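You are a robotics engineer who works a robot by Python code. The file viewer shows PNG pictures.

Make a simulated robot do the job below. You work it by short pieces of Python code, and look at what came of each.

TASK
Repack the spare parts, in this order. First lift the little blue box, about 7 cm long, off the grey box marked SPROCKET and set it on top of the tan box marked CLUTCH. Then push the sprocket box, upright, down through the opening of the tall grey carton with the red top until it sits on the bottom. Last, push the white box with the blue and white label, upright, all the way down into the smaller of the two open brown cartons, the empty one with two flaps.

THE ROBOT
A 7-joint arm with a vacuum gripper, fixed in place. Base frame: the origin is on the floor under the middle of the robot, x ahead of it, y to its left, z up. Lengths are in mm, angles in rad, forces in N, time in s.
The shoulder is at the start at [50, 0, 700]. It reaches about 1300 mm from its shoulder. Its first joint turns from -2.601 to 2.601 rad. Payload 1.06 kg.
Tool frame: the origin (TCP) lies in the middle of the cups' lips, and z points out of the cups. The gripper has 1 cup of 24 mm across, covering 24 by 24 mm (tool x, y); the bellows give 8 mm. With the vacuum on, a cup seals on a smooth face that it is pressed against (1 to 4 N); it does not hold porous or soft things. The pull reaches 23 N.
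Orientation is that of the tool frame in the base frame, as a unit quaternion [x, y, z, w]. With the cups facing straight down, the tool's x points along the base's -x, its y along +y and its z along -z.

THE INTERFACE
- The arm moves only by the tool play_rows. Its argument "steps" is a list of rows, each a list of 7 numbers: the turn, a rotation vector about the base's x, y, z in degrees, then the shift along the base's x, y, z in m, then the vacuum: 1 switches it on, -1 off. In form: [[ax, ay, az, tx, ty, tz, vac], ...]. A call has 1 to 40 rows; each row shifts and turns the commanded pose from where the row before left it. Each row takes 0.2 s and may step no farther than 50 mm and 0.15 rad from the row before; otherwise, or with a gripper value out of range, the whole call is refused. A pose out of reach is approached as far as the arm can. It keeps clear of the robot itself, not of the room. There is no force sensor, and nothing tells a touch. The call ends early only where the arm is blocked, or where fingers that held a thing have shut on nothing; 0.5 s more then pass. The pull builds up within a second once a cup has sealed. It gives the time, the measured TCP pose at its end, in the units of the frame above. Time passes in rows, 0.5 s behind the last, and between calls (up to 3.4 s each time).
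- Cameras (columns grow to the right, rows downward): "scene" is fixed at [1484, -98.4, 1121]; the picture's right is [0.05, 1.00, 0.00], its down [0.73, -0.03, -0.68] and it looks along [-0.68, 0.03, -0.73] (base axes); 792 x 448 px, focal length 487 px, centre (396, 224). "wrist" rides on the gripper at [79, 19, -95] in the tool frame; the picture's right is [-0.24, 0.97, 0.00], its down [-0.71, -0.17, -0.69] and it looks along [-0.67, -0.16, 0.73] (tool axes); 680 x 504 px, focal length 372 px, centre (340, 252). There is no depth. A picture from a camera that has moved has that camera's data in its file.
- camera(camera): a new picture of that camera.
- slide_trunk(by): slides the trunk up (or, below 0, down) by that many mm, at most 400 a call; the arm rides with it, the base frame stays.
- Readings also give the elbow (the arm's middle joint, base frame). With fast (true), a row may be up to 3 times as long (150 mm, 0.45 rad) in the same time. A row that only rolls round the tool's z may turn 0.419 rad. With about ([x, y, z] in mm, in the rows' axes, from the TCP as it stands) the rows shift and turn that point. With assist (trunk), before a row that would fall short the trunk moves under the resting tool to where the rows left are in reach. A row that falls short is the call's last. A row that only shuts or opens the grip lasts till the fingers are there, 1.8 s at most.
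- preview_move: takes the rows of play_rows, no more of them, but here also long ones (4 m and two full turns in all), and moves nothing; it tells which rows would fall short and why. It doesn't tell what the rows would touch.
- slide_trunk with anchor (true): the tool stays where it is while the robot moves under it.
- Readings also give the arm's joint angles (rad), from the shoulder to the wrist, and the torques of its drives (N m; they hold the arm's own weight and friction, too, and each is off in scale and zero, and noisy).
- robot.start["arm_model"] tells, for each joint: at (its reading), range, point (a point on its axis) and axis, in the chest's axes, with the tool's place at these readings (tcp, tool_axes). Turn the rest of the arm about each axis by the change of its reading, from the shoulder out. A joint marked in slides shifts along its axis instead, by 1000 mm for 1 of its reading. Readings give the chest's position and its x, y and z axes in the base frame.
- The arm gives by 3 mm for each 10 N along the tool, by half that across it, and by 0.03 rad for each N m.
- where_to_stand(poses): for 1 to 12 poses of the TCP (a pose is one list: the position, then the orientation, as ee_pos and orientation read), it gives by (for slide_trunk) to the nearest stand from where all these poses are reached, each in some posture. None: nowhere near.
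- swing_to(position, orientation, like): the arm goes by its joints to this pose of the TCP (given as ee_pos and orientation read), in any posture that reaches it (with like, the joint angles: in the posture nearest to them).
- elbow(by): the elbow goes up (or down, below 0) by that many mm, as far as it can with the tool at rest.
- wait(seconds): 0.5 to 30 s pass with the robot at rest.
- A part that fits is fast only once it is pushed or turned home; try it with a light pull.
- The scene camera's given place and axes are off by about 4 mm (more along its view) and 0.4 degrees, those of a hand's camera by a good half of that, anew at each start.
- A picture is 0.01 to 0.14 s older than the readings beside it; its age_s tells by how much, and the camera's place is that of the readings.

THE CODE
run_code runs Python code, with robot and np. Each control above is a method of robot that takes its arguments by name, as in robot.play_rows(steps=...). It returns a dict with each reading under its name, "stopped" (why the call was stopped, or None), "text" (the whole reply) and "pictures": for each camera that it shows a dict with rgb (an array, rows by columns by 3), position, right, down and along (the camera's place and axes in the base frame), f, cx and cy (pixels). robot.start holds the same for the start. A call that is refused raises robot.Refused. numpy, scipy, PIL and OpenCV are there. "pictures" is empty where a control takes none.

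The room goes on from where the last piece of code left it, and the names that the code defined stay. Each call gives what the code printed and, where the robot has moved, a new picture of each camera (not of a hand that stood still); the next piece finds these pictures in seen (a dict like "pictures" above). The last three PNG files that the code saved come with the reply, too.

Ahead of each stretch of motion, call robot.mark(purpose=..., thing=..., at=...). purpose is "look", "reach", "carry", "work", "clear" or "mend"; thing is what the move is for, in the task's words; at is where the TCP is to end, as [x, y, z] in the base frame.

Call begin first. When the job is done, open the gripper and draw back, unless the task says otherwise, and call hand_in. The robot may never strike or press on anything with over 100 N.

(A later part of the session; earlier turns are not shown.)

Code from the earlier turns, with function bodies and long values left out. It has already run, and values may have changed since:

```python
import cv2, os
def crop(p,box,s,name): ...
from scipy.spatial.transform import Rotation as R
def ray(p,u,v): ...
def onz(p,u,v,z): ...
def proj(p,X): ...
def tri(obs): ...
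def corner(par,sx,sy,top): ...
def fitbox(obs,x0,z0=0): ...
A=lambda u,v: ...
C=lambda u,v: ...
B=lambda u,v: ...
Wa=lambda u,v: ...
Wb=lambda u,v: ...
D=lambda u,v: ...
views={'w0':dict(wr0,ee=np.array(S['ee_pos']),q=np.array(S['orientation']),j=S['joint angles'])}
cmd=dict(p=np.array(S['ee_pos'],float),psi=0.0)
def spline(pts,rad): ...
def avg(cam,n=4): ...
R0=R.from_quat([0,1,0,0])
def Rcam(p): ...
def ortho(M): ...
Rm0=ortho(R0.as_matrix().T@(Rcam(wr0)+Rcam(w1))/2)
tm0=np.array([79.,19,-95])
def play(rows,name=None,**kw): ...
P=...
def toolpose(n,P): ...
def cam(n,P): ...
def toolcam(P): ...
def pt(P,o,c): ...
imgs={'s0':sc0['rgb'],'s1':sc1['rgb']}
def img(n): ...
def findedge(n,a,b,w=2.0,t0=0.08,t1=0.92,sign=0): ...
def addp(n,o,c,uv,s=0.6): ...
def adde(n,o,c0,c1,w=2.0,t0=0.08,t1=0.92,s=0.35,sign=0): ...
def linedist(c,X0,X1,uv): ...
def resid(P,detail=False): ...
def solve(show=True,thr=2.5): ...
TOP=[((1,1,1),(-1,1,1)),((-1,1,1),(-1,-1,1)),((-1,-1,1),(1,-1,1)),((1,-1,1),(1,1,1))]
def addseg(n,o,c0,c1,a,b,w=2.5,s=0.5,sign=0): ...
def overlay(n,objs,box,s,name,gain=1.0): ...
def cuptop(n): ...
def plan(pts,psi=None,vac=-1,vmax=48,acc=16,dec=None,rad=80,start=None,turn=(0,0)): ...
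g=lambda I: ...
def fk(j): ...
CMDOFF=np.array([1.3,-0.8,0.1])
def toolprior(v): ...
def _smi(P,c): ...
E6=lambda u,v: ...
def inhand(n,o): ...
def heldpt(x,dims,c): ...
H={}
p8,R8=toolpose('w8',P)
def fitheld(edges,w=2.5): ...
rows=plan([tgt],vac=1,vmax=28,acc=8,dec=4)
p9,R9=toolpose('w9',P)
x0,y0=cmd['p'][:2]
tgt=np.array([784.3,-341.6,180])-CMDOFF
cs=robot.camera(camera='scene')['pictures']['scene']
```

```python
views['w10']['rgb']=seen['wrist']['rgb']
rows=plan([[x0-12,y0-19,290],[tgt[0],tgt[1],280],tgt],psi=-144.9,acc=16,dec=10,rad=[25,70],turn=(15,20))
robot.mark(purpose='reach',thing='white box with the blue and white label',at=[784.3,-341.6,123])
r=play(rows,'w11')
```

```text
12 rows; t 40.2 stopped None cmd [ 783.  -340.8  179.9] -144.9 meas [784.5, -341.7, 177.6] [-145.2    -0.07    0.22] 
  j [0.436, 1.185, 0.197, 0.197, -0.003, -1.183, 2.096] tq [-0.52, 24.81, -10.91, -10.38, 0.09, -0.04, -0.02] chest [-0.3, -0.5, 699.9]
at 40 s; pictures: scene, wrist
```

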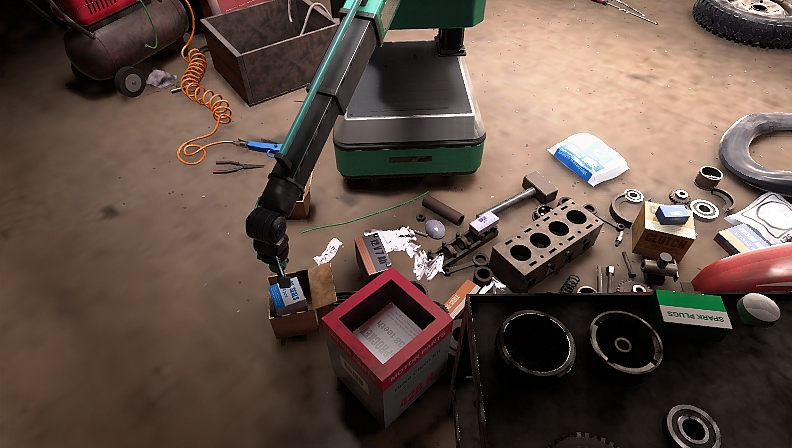

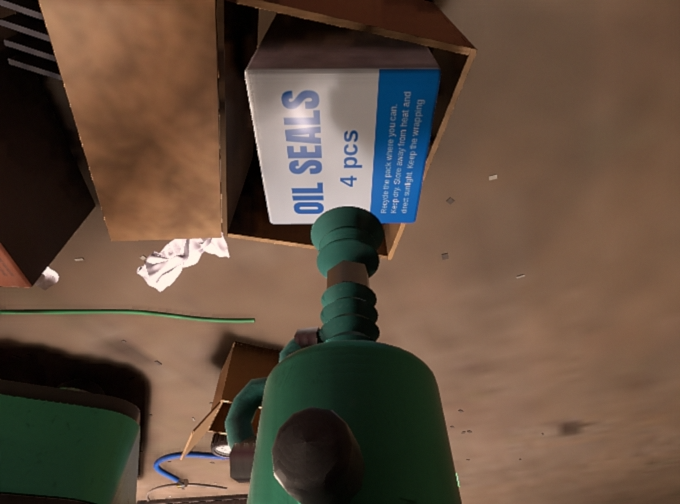

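```python
print('drift',cv2.phaseCorrelate(g(views['w11']['rgb'])[20:200,200:480],g(seen['wrist']['rgb'])[20:200,200:480]),seen['wrist']['position'],views['w11']['position'])
views['w11']['rgb']=seen['wrist']['rgb']
for e in TOP: adde('w11','whi',*e,w=3,s=0.5 if e!=TOP[3] else 1.5)
for e in TOP[2:]: adde('w0','whi',*e,w=1.5,s=0.4)
for e in TOP[:3]:
    adde('w10','redo',*e,w=3,s=0.6); adde('w10','red',*e,w=3,s=0.6)
solve()
overlay('w11',['whi'],(200,0,490,270),4,'a.png',1.6); overlay('w10',['redo','red','held'],(0,0,680,400),2,'b.png',1.5); overlay('w11',['sm'],(160,320,300,480),6,'c.png',1.6)
c=cam('w11',P)
for uv in[(470,54),(387,252),(228,232)]: print(onz(c,*uv,100))
print([pt(P,'whi',a) for a,b in TOP])
```

```text
drift ((-0.0023304150249430222, -0.008958252783600074), 0.997628537574668) [ 859.8 -312.5  274.4] [ 859.8 -312.5  274.4]
scene [-0.53 -1.09  3.93 -6.76 -3.31 -3.23] +- [1.7  1.46 1.82 0.92 1.76 0.8 ] 
mount [ 2.8  -1.92 -1.87  0.32 -2.47  0.39] +- [0.39 0.17 0.66 0.98 1.14 1.57] 
spr [ 505.01 -767.21   -0.55  128.6   118.87  168.21] +- [0.37 0.38 0.   0.51 0.44 0.66] yaw -31.72+-0.11
blu [ 505.68 -767.12   -0.03   43.7    69.42   34.46] +- [0.43 0.38 0.   0.48 0.41 0.51] yaw -1.77+-0.21
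clu [578.01 716.89  -0.37 114.66 130.01 108.07] +- [0.63 0.4  0.   0.73 0.69 1.  ] yaw -21.37+-0.11
red [941.22 -96.04   0.7  189.64 199.74 241.23] +- [0.52 0.53 0.   0.83 0.64 0.78] yaw 40.05+-0.12
redo [137.85 148.23] +- [0.53 0.42] 
whi [ 783.79 -341.34    0.38   74.4    74.68  126.46] +- [0.5  0.46 0.   0.5  0.45 0.92] yaw 21.50+-0.19
v_w0 [-0.04  0.02  0.11  0.39 -0.78 -0.04] +- [0.54 0.46 0.48 1.09 1.21 1.07] 
v_w1 [-0.1   0.06 -0.5  -0.46 -0.21 -0.04] +- [0.41 0.37 0.48 1.18 1.18 1.08] 
v_w3 [-0.1  -0.23 -0.49 -0.16  0.05  0.31] +- [0.42 0.38 0.43 1.18 1.18 1.1 ] 
v_w2 [-0.19  0.12  0.14  0.6  -0.39 -0.02] +- [0.41 0.36 0.39 1.17 1.2  1.05] 
sm [ 365.99 -374.86   -0.05   99.59   84.41   79.29] +- [0.9  0.64 0.   0.47 0.39 0.78] yaw -2.72+-0.16
smt [2.97] +- [0.16] 
v_w6 [-0.04  0.14 -0.47  1.03  0.39 -0.35] +- [0.5  0.53 0.58 1.24 1.16 1.12] 
v_w4 [-0.38  0.19  0.37  0.03  0.32  0.18] +- [0.45 0.38 0.4  1.18 1.16 1.06] 
v_w5 [ 0.24 -0.06  0.01 -0.   -0.07 -0.44] +- [0.46 0.38 0.41 1.18 1.16 1.1 ] 
v_w7 [ 0.18 -0.06  1.   -0.88  0.41  0.16] +- [0.43 0.41 0.43 1.28 1.17 1.07] 
v_w11 [-0.1  -0.33 -0.13 -0.19  0.01  0.02] +- [0.48 0.44 0.52 1.2  1.19 1.18] 
v_w10 [ 0.62  0.16 -0.26  1.22 -0.3   0.21] +- [0.59 0.48 0.49 1.44 1.14 1.13] 
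rms 0.6640188029187488 387
  big cup [ 0.09 -3.14  1.06]
  big ('w10', 'red', (1, 1, 1), (-1, 1, 1)) [-2.74  0.09]
  big ('w10', 'red', (-1, -1, 1), (1, -1, 1)) [1.53 2.58]
[ 836.52 -379.91  100.  ]
[ 717.62 -398.62  100.  ]
[ 697.7  -299.61  100.  ]
[array([ 804.72, -292.97,  126.46]), array([ 735.49, -320.23,  126.46]), array([ 762.86, -389.72,  126.46]), array([ 832.08, -362.45,  126.46])]
at 40 s; pictures: a.png, b.png, c.png
```

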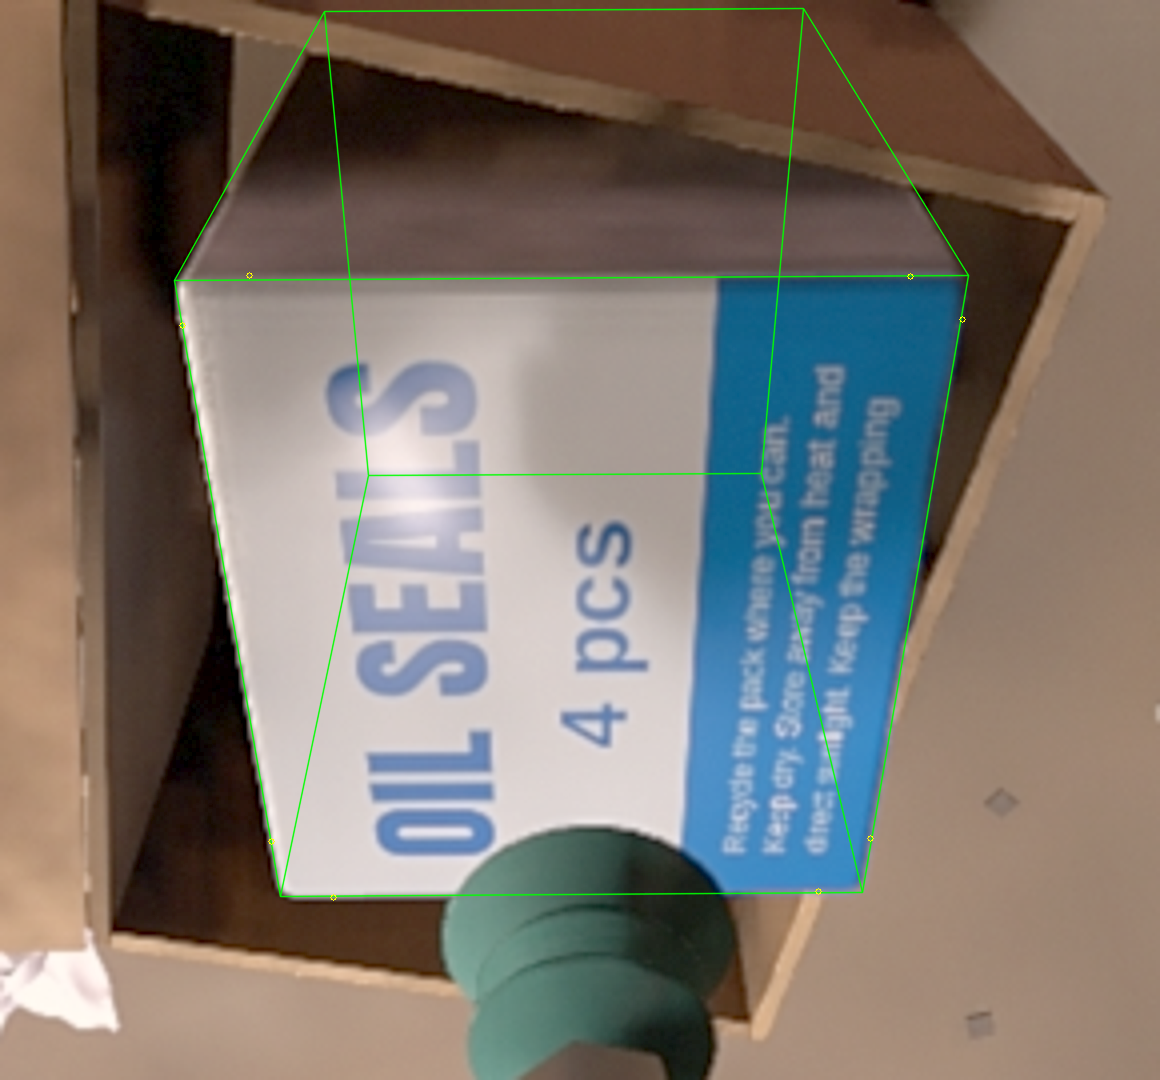

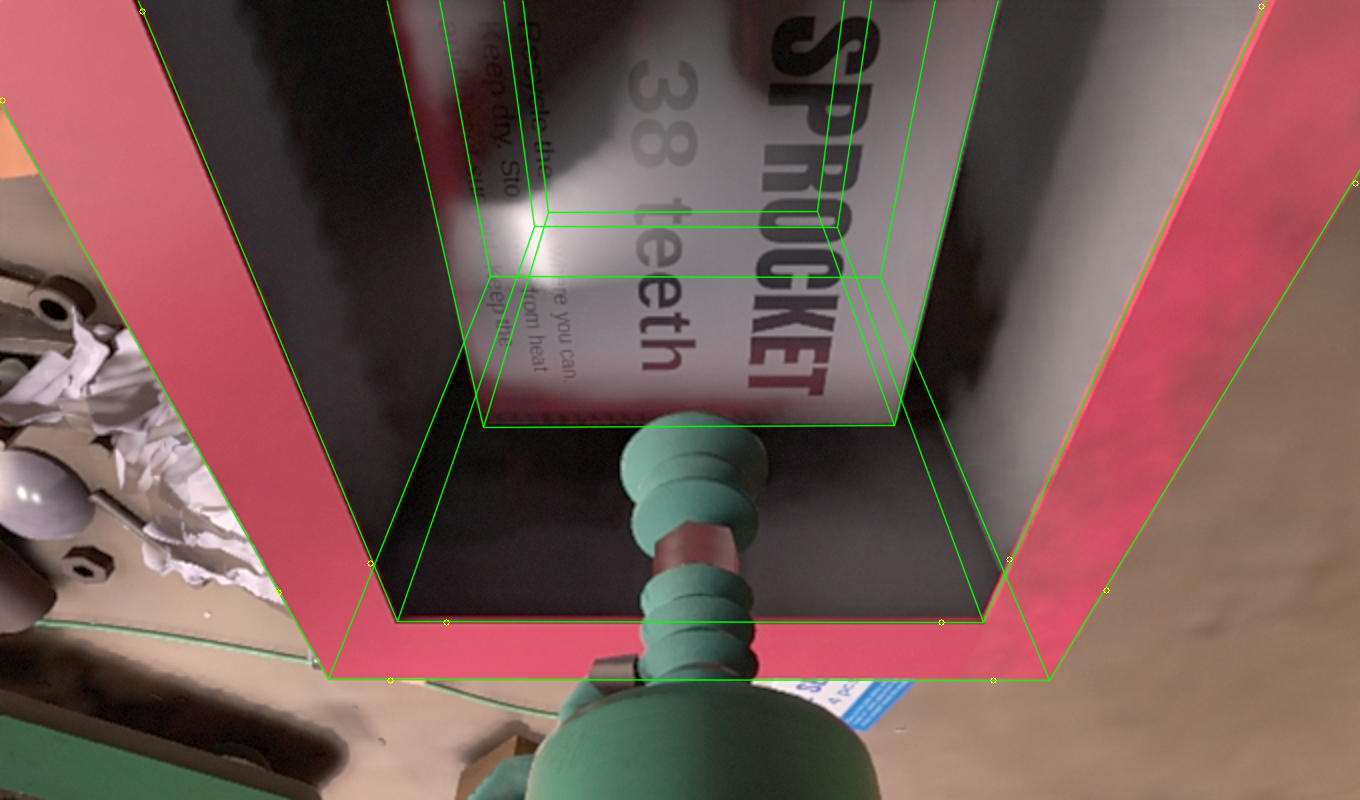

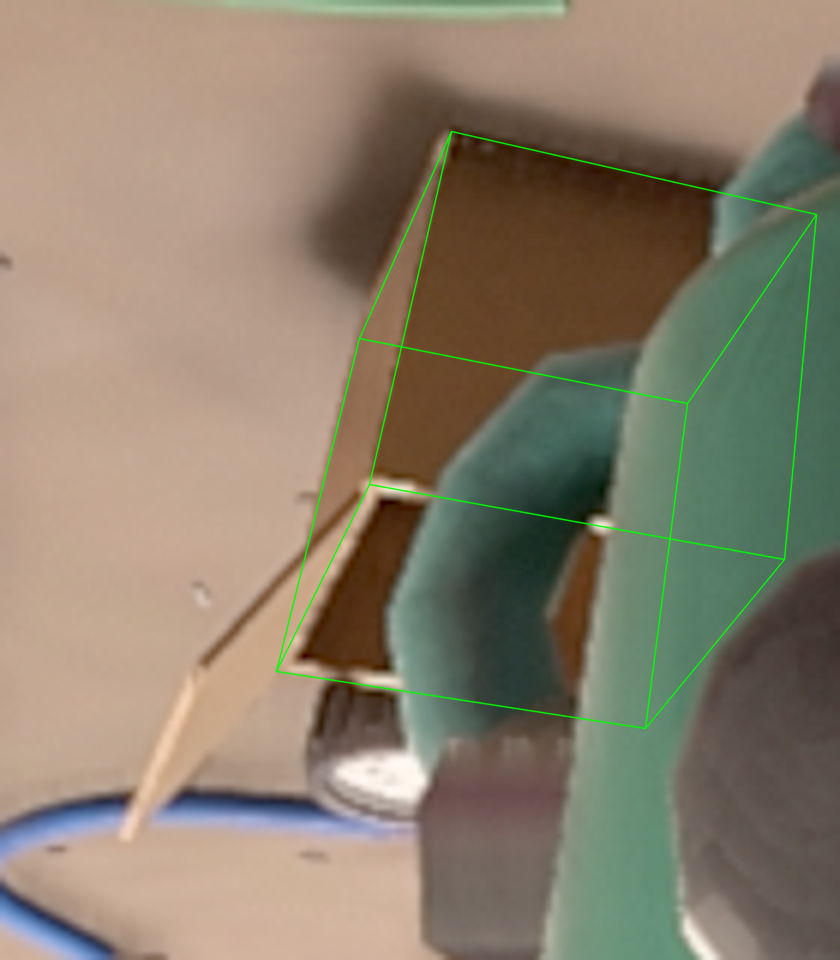

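```python
print(toolpose('w11',P)[0]-cmd['p'])
tgt=np.array([784.1,-341.4,123.0])-CMDOFF
rows=plan([tgt],acc=14,dec=6)
for rw in rows[-2:]: rw[6]=1
rows+=[[0,0,0,0,0,0,1]]*2
r=play(rows,'w12'); views['w12']['contact']=True
print(cuptop('w12'),toolprior(views['w12'])[0])
```

```text
[ 1.1  -1.73 -1.3 ]
7 rows; t 41.6 stopped None cmd [ 782.8 -340.6  122.9] -144.9 meas [783.1, -341.1, 124.4] [-145.09    0.04    0.25] 
  j [0.436, 1.127, 0.208, 0.208, -0.003, -1.126, 2.098] tq [-0.91, 2.57, -1.31, 0.86, 0.12, 0.04, 0.0] chest [-0.5, -0.4, 699.9]
212.11440137910952 [ 783.52 -342.05  123.48]
at 42 s; pictures: scene, wrist
```

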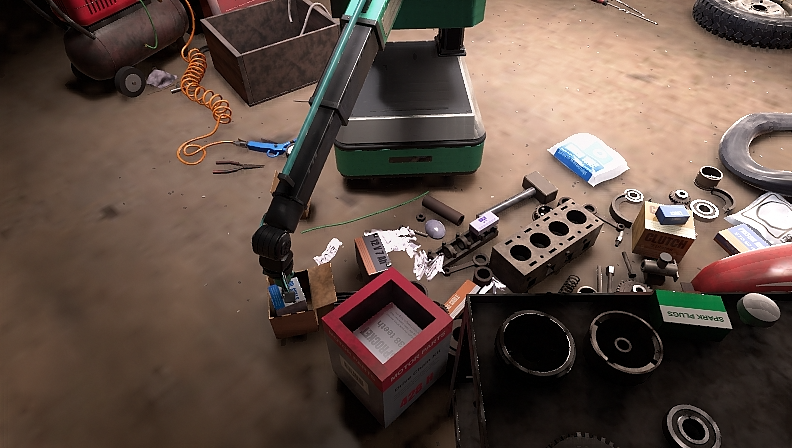

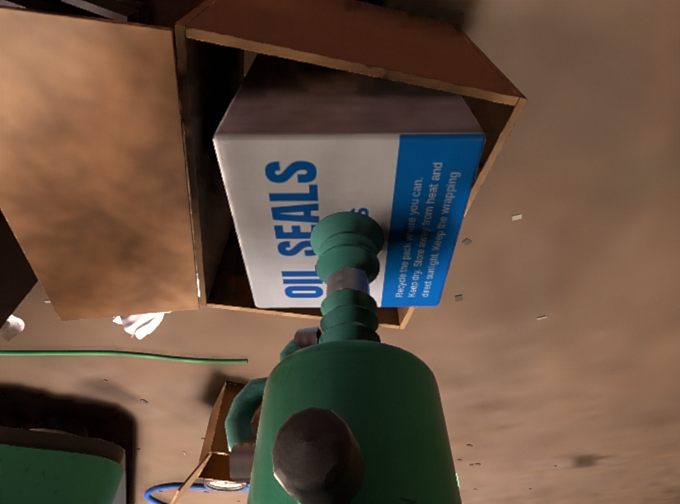

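```python
views['w12']['rgb']=seen['wrist']['rgb']
for e in TOP: adde('w12','whi',*e,w=3,s=0.5 if e!=TOP[3] else 2,t0=.04,t1=.96)
F=lambda u,v:(160+u/6,320+v/6)
addp('w11','sm',(1,1,0),F(448,128),1.0); addp('w11','sm',(1,1,1),F(368,480),0.8); addp('w11','smi',(-1,1,1),F(296,663),0.8)
P['p_f1']=np.array([415,-320,120.]);P['p_f2']=np.array([320,-315,120.]);P['p_f3']=np.array([412,-435,120.]);P['p_f4']=np.array([315,-430,120.])
addp('w11','p_f1',0,F(195,674),1); addp('w11','p_f2',0,F(125,838),1); addp('s6','p_f1',0,D(592,378)); addp('s6','p_f2',0,D(632,122))
addp('w6','p_f3',0,(1035/5,862/5),1); addp('w6','p_f4',0,(470/5,1008/5),1); addp('s6','p_f3',0,D(124,376)); addp('s6','p_f4',0,D(190,120))
solve()
off,rel,ps=inhand('w12','whi'); print(off,rel,ps)
overlay('w12',['whi','sm'],(170,20,540,480),3,'a.png',1.6)
```

```text
scene [-0.62 -1.28  4.26 -6.71 -3.51 -3.32] +- [1.65 1.43 1.77 0.91 1.72 0.79] 
mount [ 2.95 -1.87 -2.07  0.33 -3.    0.68] +- [0.35 0.15 0.61 0.94 1.04 1.38] 
spr [ 505.04 -767.24   -0.55  128.66  118.94  168.34] +- [0.37 0.37 0.   0.5  0.43 0.64] yaw -31.74+-0.10
blu [ 505.69 -767.14   -0.03   43.74   69.47   34.46] +- [0.42 0.38 0.   0.48 0.4  0.51] yaw -1.79+-0.21
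clu [578.04 716.92  -0.37 114.78 130.13 108.15] +- [0.61 0.4  0.   0.72 0.69 0.97] yaw -21.39+-0.10
red [941.23 -96.12   0.7  189.73 199.87 241.34] +- [0.51 0.51 0.   0.83 0.63 0.73] yaw 40.03+-0.11
redo [137.89 148.31] +- [0.53 0.41] 
whi [ 783.69 -341.61    0.37   74.62   74.69  126.24] +- [0.47 0.41 0.   0.46 0.43 0.83] yaw 21.46+-0.14
v_w0 [-0.16 -0.02  0.03  0.41 -0.53 -0.15] +- [0.54 0.45 0.47 1.08 1.14 1.06] 
v_w1 [-0.08  0.03 -0.48 -0.46 -0.21 -0.04] +- [0.41 0.37 0.48 1.18 1.18 1.08] 
v_w3 [-0.08 -0.21 -0.48 -0.15  0.06  0.32] +- [0.42 0.38 0.43 1.18 1.18 1.1 ] 
v_w2 [-0.14  0.09  0.12  0.63 -0.37 -0.01] +- [0.41 0.36 0.39 1.17 1.2  1.04] 
sm [ 365.93 -374.86   -0.05   99.7    84.52   79.01] +- [0.86 0.56 0.   0.44 0.37 0.67] yaw -2.73+-0.15
smt [2.99] +- [0.16] 
v_w6 [ 0.04  0.13 -0.68  1.15  0.3  -0.25] +- [0.49 0.48 0.59 1.28 1.14 1.08] 
v_w4 [-0.35  0.21  0.34  0.05  0.37  0.18] +- [0.45 0.38 0.4  1.18 1.17 1.06] 
v_w5 [ 0.26 -0.05  0.    0.01 -0.05 -0.45] +- [0.46 0.38 0.4  1.18 1.16 1.1 ] 
v_w7 [ 0.18 -0.12  0.95 -0.77  0.36  0.16] +- [0.42 0.41 0.43 1.23 1.15 1.07] 
v_w11 [-0.11 -0.56 -0.31 -0.28  0.49 -0.06] +- [0.42 0.39 0.47 1.2  1.13 1.04] 
v_w10 [ 0.64  0.11 -0.31  1.25 -0.32  0.23] +- [0.58 0.46 0.48 1.45 1.14 1.13] 
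p_f1 [ 413.14 -312.94  116.27] +- [4.49 1.04 2.29] 
p_f2 [ 315.83 -308.97  115.28] +- [4.76 1.16 2.24] 
p_f3 [ 411.89 -427.35  121.5 ] +- [3.35 2.3  5.09] 
p_f4 [ 307.72 -424.86  114.76] +- [12.51  5.05 12.3 ] 
v_w12 [-0.08  0.36  0.65 -0.14  0.07  0.04] +- [0.42 0.38 0.47 1.18 1.17 1.15] 
rms 0.6474864660313739 423
  big cup [ 0.05 -3.28  0.9 ]
  big ('w10', 'red', (1, 1, 1), (-1, 1, 1)) [-2.84  0.15]
  big ('w10', 'red', (-1, -1, 1), (1, -1, 1)) [1.61 2.51]
[ 0.25  0.09 -2.12] 166.5030719091761 [-145.04   -0.03    0.25]
at 42 s; pictures: a.png
```

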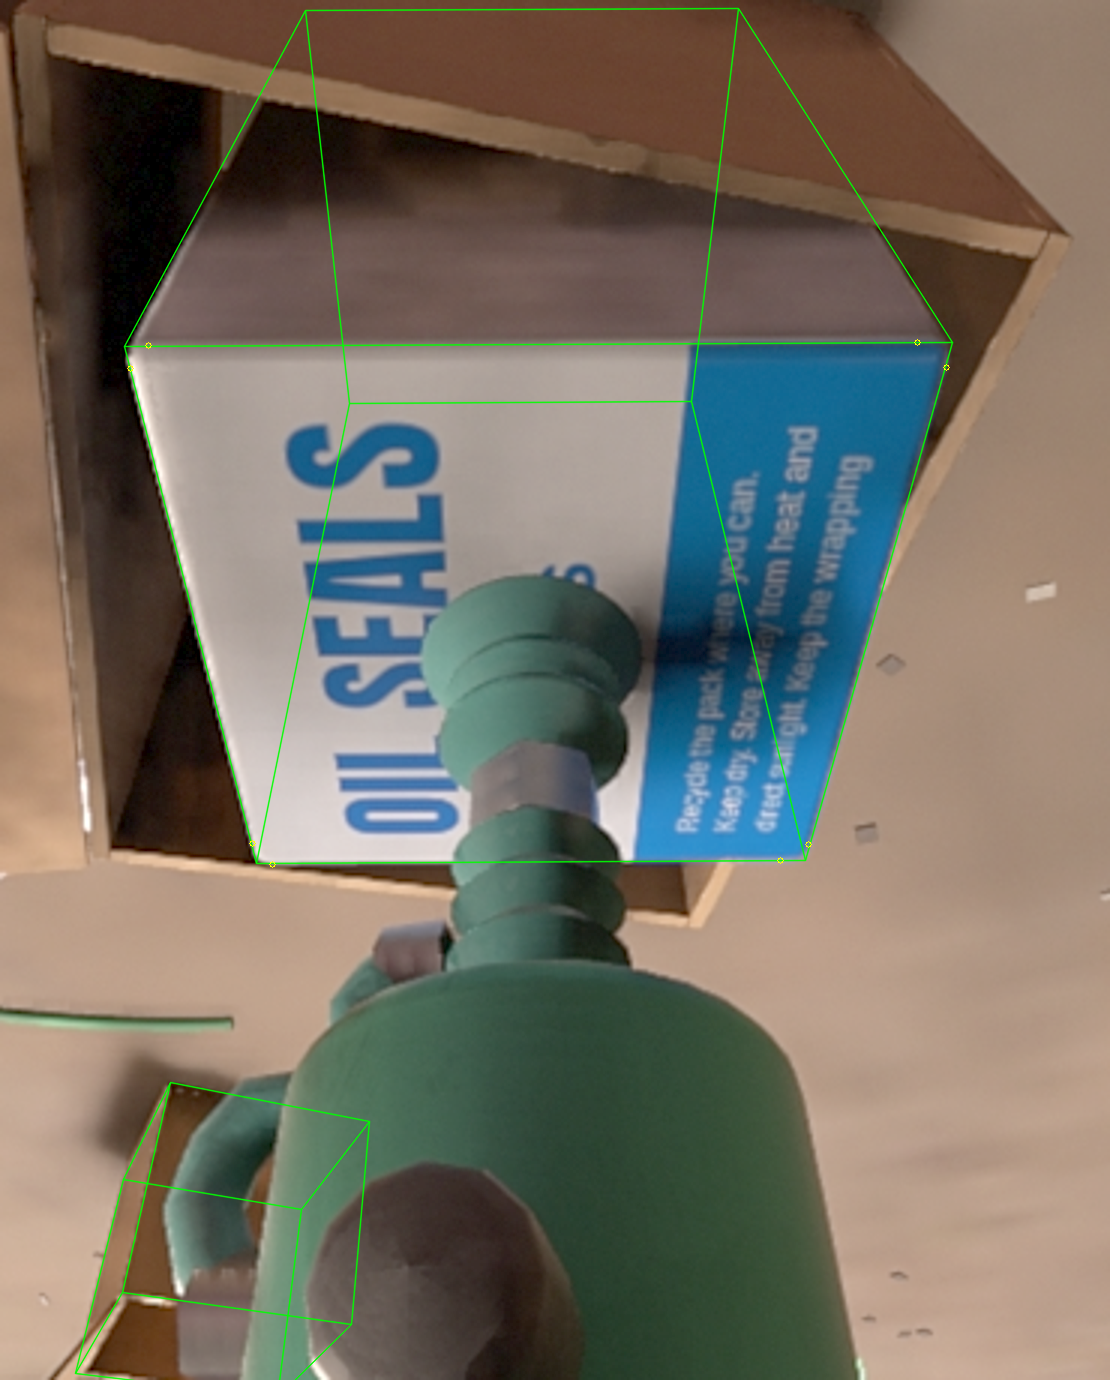

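```python
psi_t=np.degrees(P['sm'][2])-rel+0.1
Rt=(R.from_euler('z',psi_t,degrees=True)*R0).as_matrix()
ex=np.array([np.cos(P['sm'][2]),np.sin(P['sm'][2]),0]); ey=np.array([-ex[1],ex[0],0])
tcp=np.r_[P['sm'][:2],0]-Rt@off+2*ex; print(psi_t,tcp)
tx,ty=(tcp-CMDOFF)[:2]; x0,y0=cmd['p'][:2]
rows=plan([[x0,y0,130],[x0-5,y0+3,150],[x0-7,y0+3,285],[tx,ty,278],[tx,ty,217]],psi=psi_t,vac=1,acc=8,dec=6,vmax=45,rad=[4,10,50,40],turn=(125,45))
print(len(rows),robot.preview_move(steps=rows)['text'])
robot.mark(purpose='carry',thing='white box with the blue and white label',at=[float(tcp[0]),float(tcp[1]),217])
r=play(rows,'w13'); print(cuptop('w13'),toolprior(views['w13'])[0])
```

```text
-169.12971513472112 [ 367.67 -374.91   -2.12]
20 would fall short: row 20 (row 20: the arm would meet the robot's body; short by 4.0 mm and 0.0 rad; the last pose is in reach with the trunk moved by -50.0 mm; with assist the robot looks for a place from which the rows are in reach)
20 rows; t 45.8 stopped None cmd [ 366.37 -374.11  217.  ] -169.13 meas [369.1, -376.1, 222.6] [-169.22    0.23    0.02] 
  j [0.869, 1.045, 0.045, 0.044, 0.003, -1.044, 2.082] tq [-0.55, 4.63, -4.83, -2.83, 0.12, -0.02, -0.04] chest [-0.3, -0.5, 699.9]
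209.9528812594885 [ 368.15 -376.08  220.98]
at 46 s; pictures: scene, wrist
```

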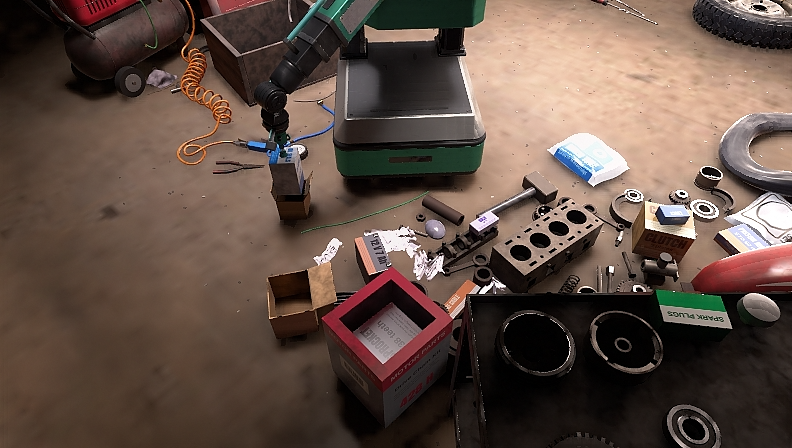

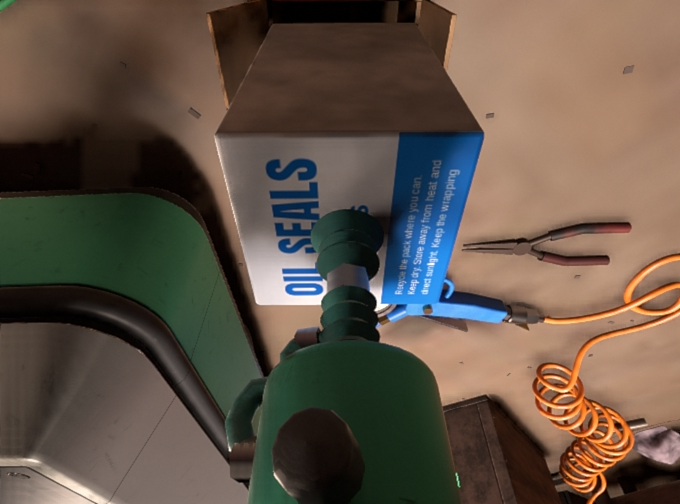

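```python
print(r['text'])
print('drift',cv2.phaseCorrelate(g(views['w13']['rgb'])[200:420,470:680],g(seen['wrist']['rgb'])[200:420,470:680]),seen['wrist']['position'],views['w13']['position'])
views['w13']['rgb']=avg('wrist',3)['rgb']; views['w13']['contact']=True; views['w13'].pop('prior',None); imgs['s13']=avg('scene',2)['rgb']
for dz in(0,0.002,0.005,-0.003,-0.098): print(dz,robot.preview_move(steps=[[0,0,0,0,0,dz,1]])['text'])
print(robot.where_to_stand(poses=[[368,-375,z]+list(r['orientation']) for z in(222,120)])['text'])
p13,R13=toolpose('w13',P); print(p13)
H['x']=np.r_[p13+R13@np.array([.25,.1,-1]),-2.7,0,0]; H['d']=np.array([74.65,74.65,123.3])
fitheld([('w13',*TOP[0]),('w13',*TOP[2]),('w13',*TOP[1],.02,.98),('w13',(1,1,1),(1,1,0)),('w13',(1,-1,1),(1,-1,0)),('w13',(1,1,0),(1,-1,0))])
overlay('w13',['held','smi'],(190,0,500,150),5,'a.png',1.8); overlay('w13',[],(240,0,450,60),7,'b.png',2.0); overlay('s13',['held','sm'],(255,135,335,230),11,'c.png',1.4)
```

```text
t: 45.8
ee_pos: [369.1, -376.1, 222.6]
orientation: [0.996, 0.094, 0.002, 0.0]
joint angles: [0.869, 1.045, 0.045, 0.044, 0.003, -1.044, 2.082]
joint torques: [-0.55, 4.63, -4.83, -2.83, 0.12, -0.02, -0.04]
elbow: [309.1, -309.3, 466.3]
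out of reach, approached as far as the arm can: row 20 (row 20: the arm would meet the robot's body; short by 3.0 mm and 0.0 rad)
joints allow a turn about the tool's z of: [0.873, -5.061]
trunk travel left (down, up): [-195.0, 515.0]
chest position: [-0.3, -0.5, 699.9]
chest axes: [[1.0, 0.0, 0.0], [0.0, 1.0, 0.0], [0.0, 0.0, 1.0]]
drift ((0.03743554156062601, 0.49310936752279133), 1.0000267820005064) [ 448.7 -380.9  316.9] [ 448.7 -380.9  316.9]
noise 3.586233807395302 [array([ 448.7, -380.9,  316.9]), array([ 448.7, -380.9,  316.9]), array([ 448.7, -380.9,  316.9])]
noise 0.7554646965456068 [array([1484. ,  -98.4, 1121. ]), array([1484. ,  -98.4, 1121. ])]
0 every row is in reach
0.002 every row is in reach
0.005 every row is in reach
-0.003 every row is in reach
-0.098 would fall short: row 1 (row 1: the arm would meet the robot's body; short by 97.0 mm and 0.0 rad; the last pose is in reach with the trunk moved by -100.0 mm; with assist the robot looks for a place from which the rows are in reach)
by: None
[ 368.29 -376.36  221.94]
held [ 367.61 -376.46  222.29   -2.62   -0.68    0.32] res [ 0.06  0.44  0.49 -0.13 -0.01 -0.17  0.16  0.59  0.   -0.53 -0.62 -0.12] bottom [ 369.11 -375.84   99.  ]
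at 46 s; pictures: scene, wrist, a.png, b.png, c.png
```

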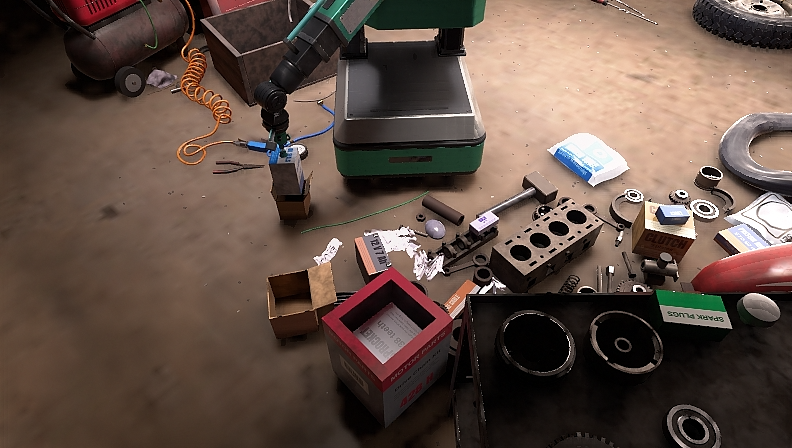

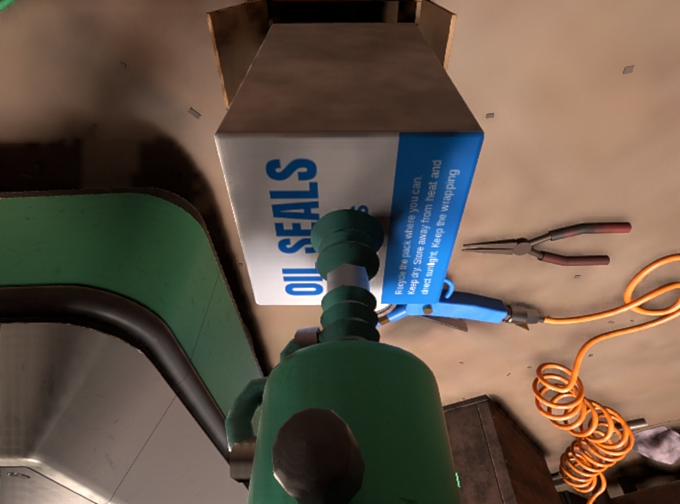

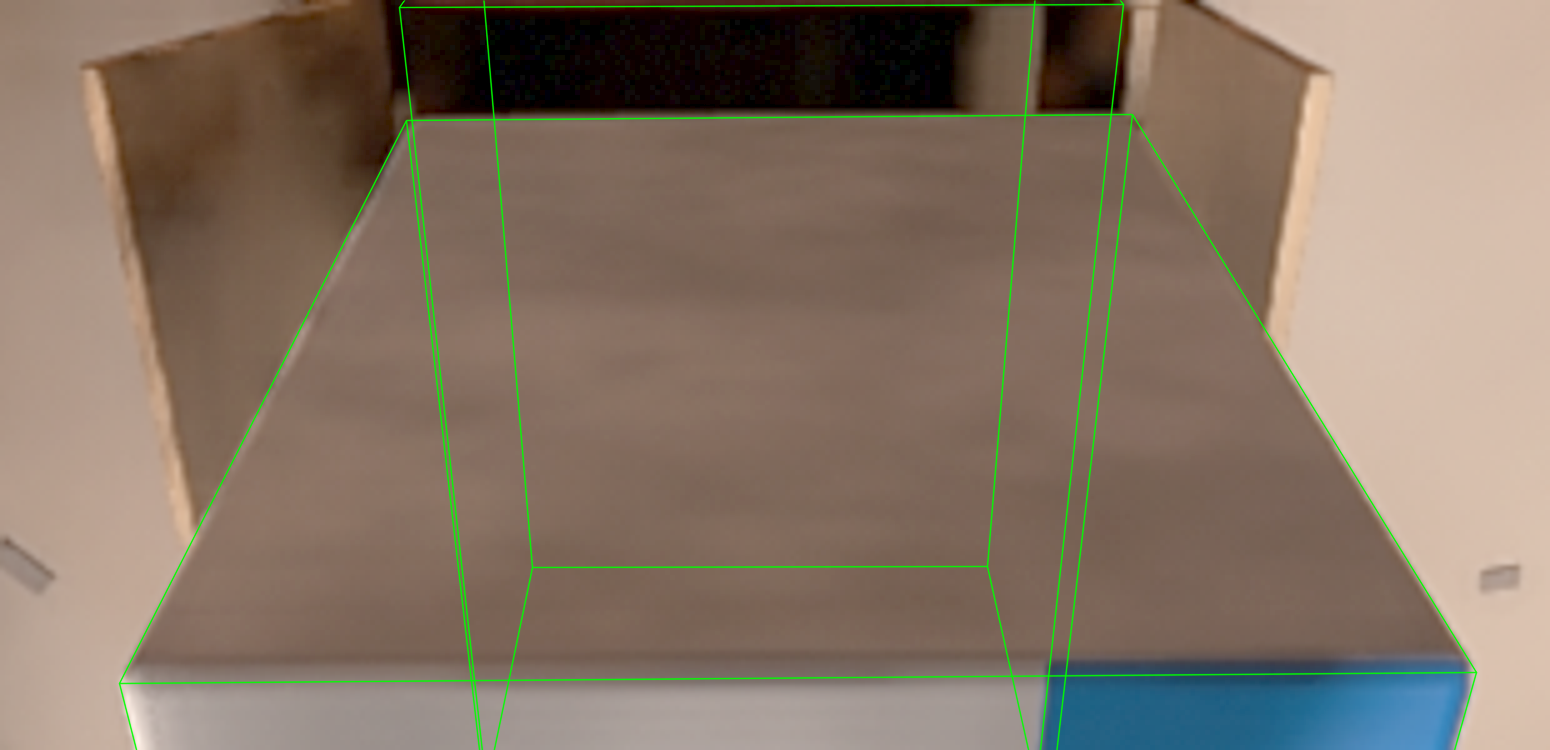

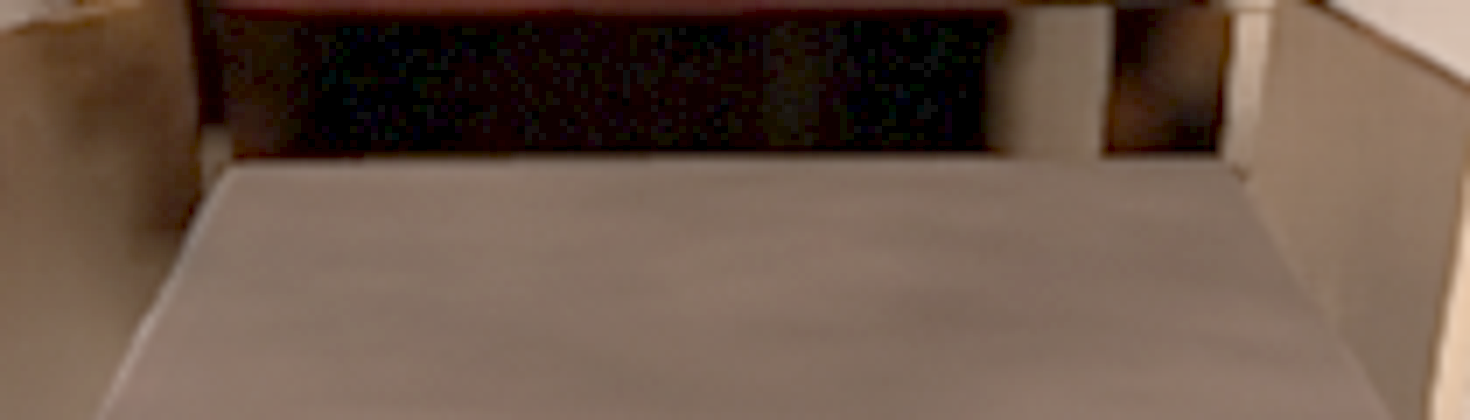

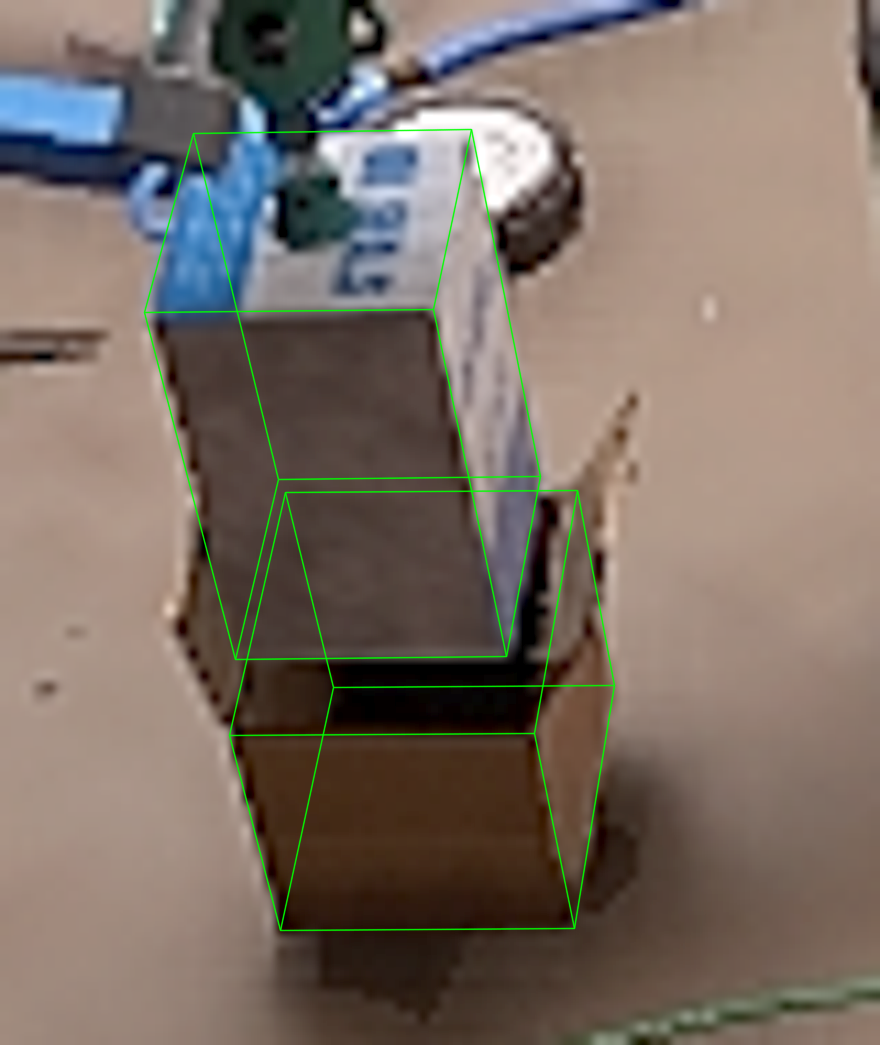

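```python
def trunk(by,name):
    r=robot.slide_trunk(by=by); print(r['text'])
    cmd['p']=cmd['p']+[0,0,by]
    w=robot.camera(camera='wrist')['pictures']['wrist']
    views[name]=dict(w,ee=np.array(r['ee_pos']),q=np.array(r['orientation']),j=r['joint angles'],cmdp=cmd['p'].copy(),psi=cmd['psi'],contact=True)
    v=views[name]; Rt=ortho(R.from_quat(v['q']).as_matrix()+Rcam(v)@Rm0.T)
    v['prior']=((v['ee']+v['position']-Rt@tm0+0.8*(fk(v['j'])+[0,0,r['chest position'][2]-699.9]))/2.8,Rt); print(v['prior'][0])
    return r
robot.mark(purpose='work',thing='white box with the blue and white label',at=[368.3,-376.2,124])
r=trunk(-28,'w14')
overlay('w14',[],(190,0,500,150),5,'a.png',1.8)
```

```text
t: 46.4
ee_pos: [369.1, -376.0, 222.9]
orientation: [0.996, 0.094, 0.002, 0.0]
joint angles: [0.869, 1.045, 0.045, 0.044, 0.003, -1.044, 2.082]
joint torques: [-0.91, 4.34, -4.68, -2.1, 0.1, -0.07, 0.03]
elbow: [309.1, -309.3, 466.3]
trunk travel left (down, up): [-195.0, 515.0]
chest position: [-0.3, -0.5, 699.9]
chest axes: [[1.0, 0.0, 0.0], [0.0, 1.0, 0.0], [0.0, 0.0, 1.0]]
stopped: the arm was blocked (arm near the robot's body); the commanded pose is now the measured one
[ 368.29 -376.29  222.15]
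at 46 s; pictures: scene, wrist, a.png
```

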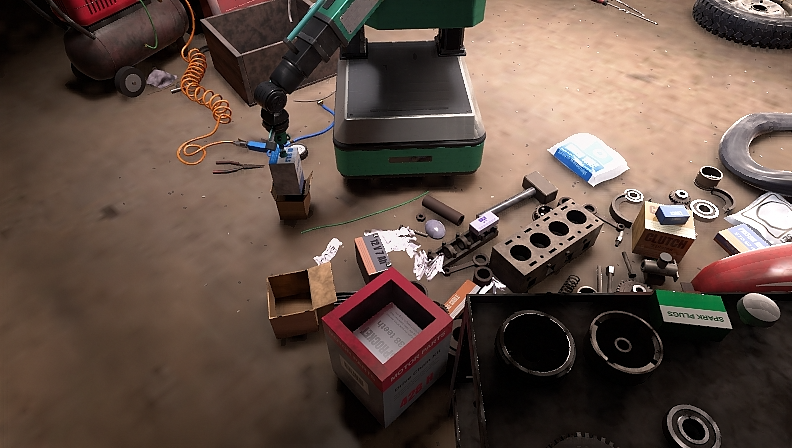

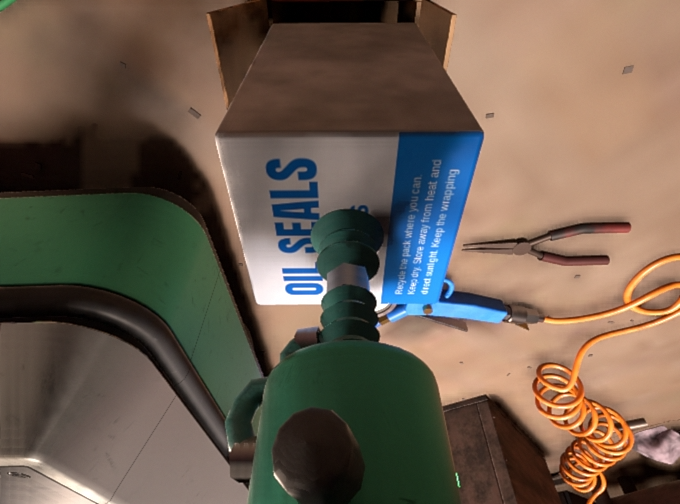

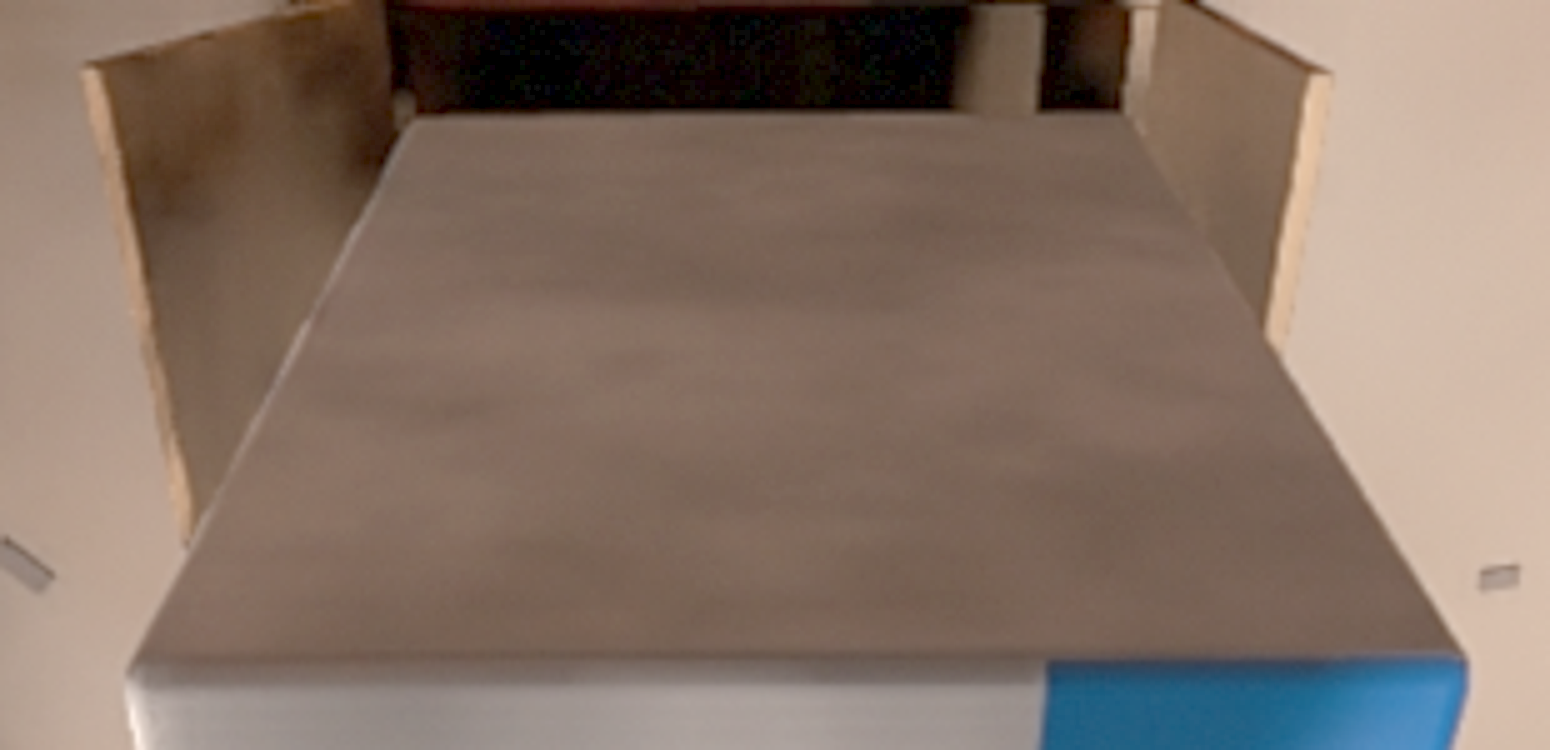

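```python
cmd['p']=views['w14']['prior'][0]-CMDOFF
q=list(r['orientation'])
for zs in[(222,),(200,),(170,),(150,),(122,),(100,),(222,170),(222,150),(200,122),(180,122)]:
    print(zs,robot.where_to_stand(poses=[[368.3,-376.2,z]+q for z in zs])['text'])
for dz in(0.02,0.06,0.1,0.13,0.16,0.2,-0.01,-0.03,-0.06,-0.1,-0.12,-0.15): print(dz,robot.preview_move(steps=[[0,0,0,0,0,dz,1]])['text'])
```

```text
(222,) by: 0.0
(200,) by: -100.0
(170,) by: -100.0
(150,) by: -100.0
(122,) by: -100.0
(100,) by: None
(222, 170) by: -100.0
(222, 150) by: -100.0
(200, 122) by: -100.0
(180, 122) by: -100.0
0.02 every row is in reach
0.06 every row is in reach
0.1 every row is in reach
0.13 every row is in reach
0.16 every row is in reach
0.2 every row is in reach
-0.01 would fall short: row 1 (row 1: the arm would meet the robot's body; short by 10.0 mm and 0.0 rad; the last pose is in reach with the trunk moved by -50.0 mm; with assist the robot looks for a place from which the rows are in reach)
-0.03 would fall short: row 1 (row 1: the arm would meet the robot's body; short by 30.0 mm and 0.0 rad; the last pose is in reach with the trunk moved by -50.0 mm; with assist the robot looks for a place from which the rows are in reach)
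-0.06 would fall short: row 1 (row 1: the arm would meet the robot's body; short by 60.0 mm and 0.0 rad; the last pose is in reach with the trunk moved by -100.0 mm; with assist the robot looks for a place from which the rows are in reach)
-0.1 would fall short: row 1 (row 1: the arm would meet the robot's body; short by 99.0 mm and 0.0 rad; the last pose is in reach with the trunk moved by -100.0 mm; with assist the robot looks for a place from which the rows are in reach)
-0.12 would fall short: row 1 (row 1: the arm would meet the robot's body; short by 119.0 mm and 0.0 rad; the last pose is in reach with the trunk moved by -150.0 mm; with assist the robot looks for a place from which the rows are in reach)
-0.15 would fall short: row 1 (row 1: the arm would meet the robot's body; short by 149.0 mm and 0.0 rad; the last pose is in reach with the trunk moved by -150.0 mm; with assist the robot looks for a place from which the rows are in reach)
at 46 s; pictures: scene, wrist
```

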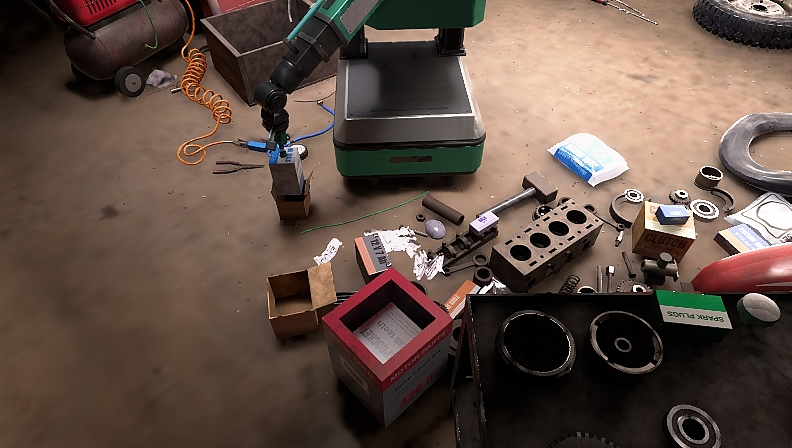

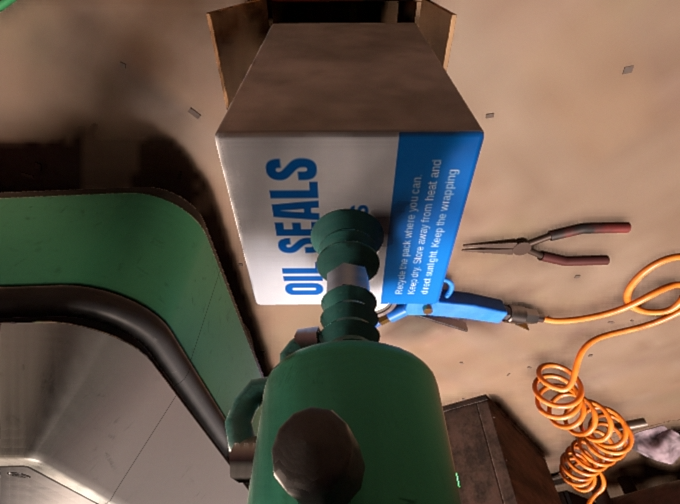

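```python
chestz=[699.9]
def addview(name,r):
    w=robot.camera(camera='wrist')['pictures']['wrist']
    views[name]=dict(w,ee=np.array(r['ee_pos']),q=np.array(r['orientation']),j=r['joint angles'],cmdp=cmd['p'].copy(),psi=cmd['psi'],contact=True)
    v=views[name]; Rt=ortho(R.from_quat(v['q']).as_matrix()+Rcam(v)@Rm0.T)
    v['prior']=((v['ee']+v['position']-Rt@tm0+0.8*(fk(v['j'])+[0,0,r['chest position'][2]-699.9]))/2.8,Rt); print(v['prior'][0])
r=robot.slide_trunk(by=-135,anchor=True); print(r['text'])
addview('w15',r)
overlay('w15',[],(190,0,500,150),5,'a.png',1.8)
```

```text
t: 49.0
ee_pos: [367.9, -376.1, 221.3]
orientation: [0.996, 0.094, 0.002, 0.0]
joint angles: [0.869, 1.274, 0.017, 0.017, 0.003, -1.272, 2.084]
joint torques: [-0.79, 3.78, -1.83, -1.75, 0.08, 0.05, 0.04]
elbow: [306.2, -299.8, 445.2]
trunk travel left (down, up): [-60.0, 650.0]
chest position: [-0.3, -1.1, 565.2]
chest axes: [[1.0, 0.0, 0.0], [0.0, 1.0, 0.0], [0.0, 0.0, 1.0]]
[ 368.16 -375.48  221.62]
at 49 s; pictures: scene, wrist, a.png
```

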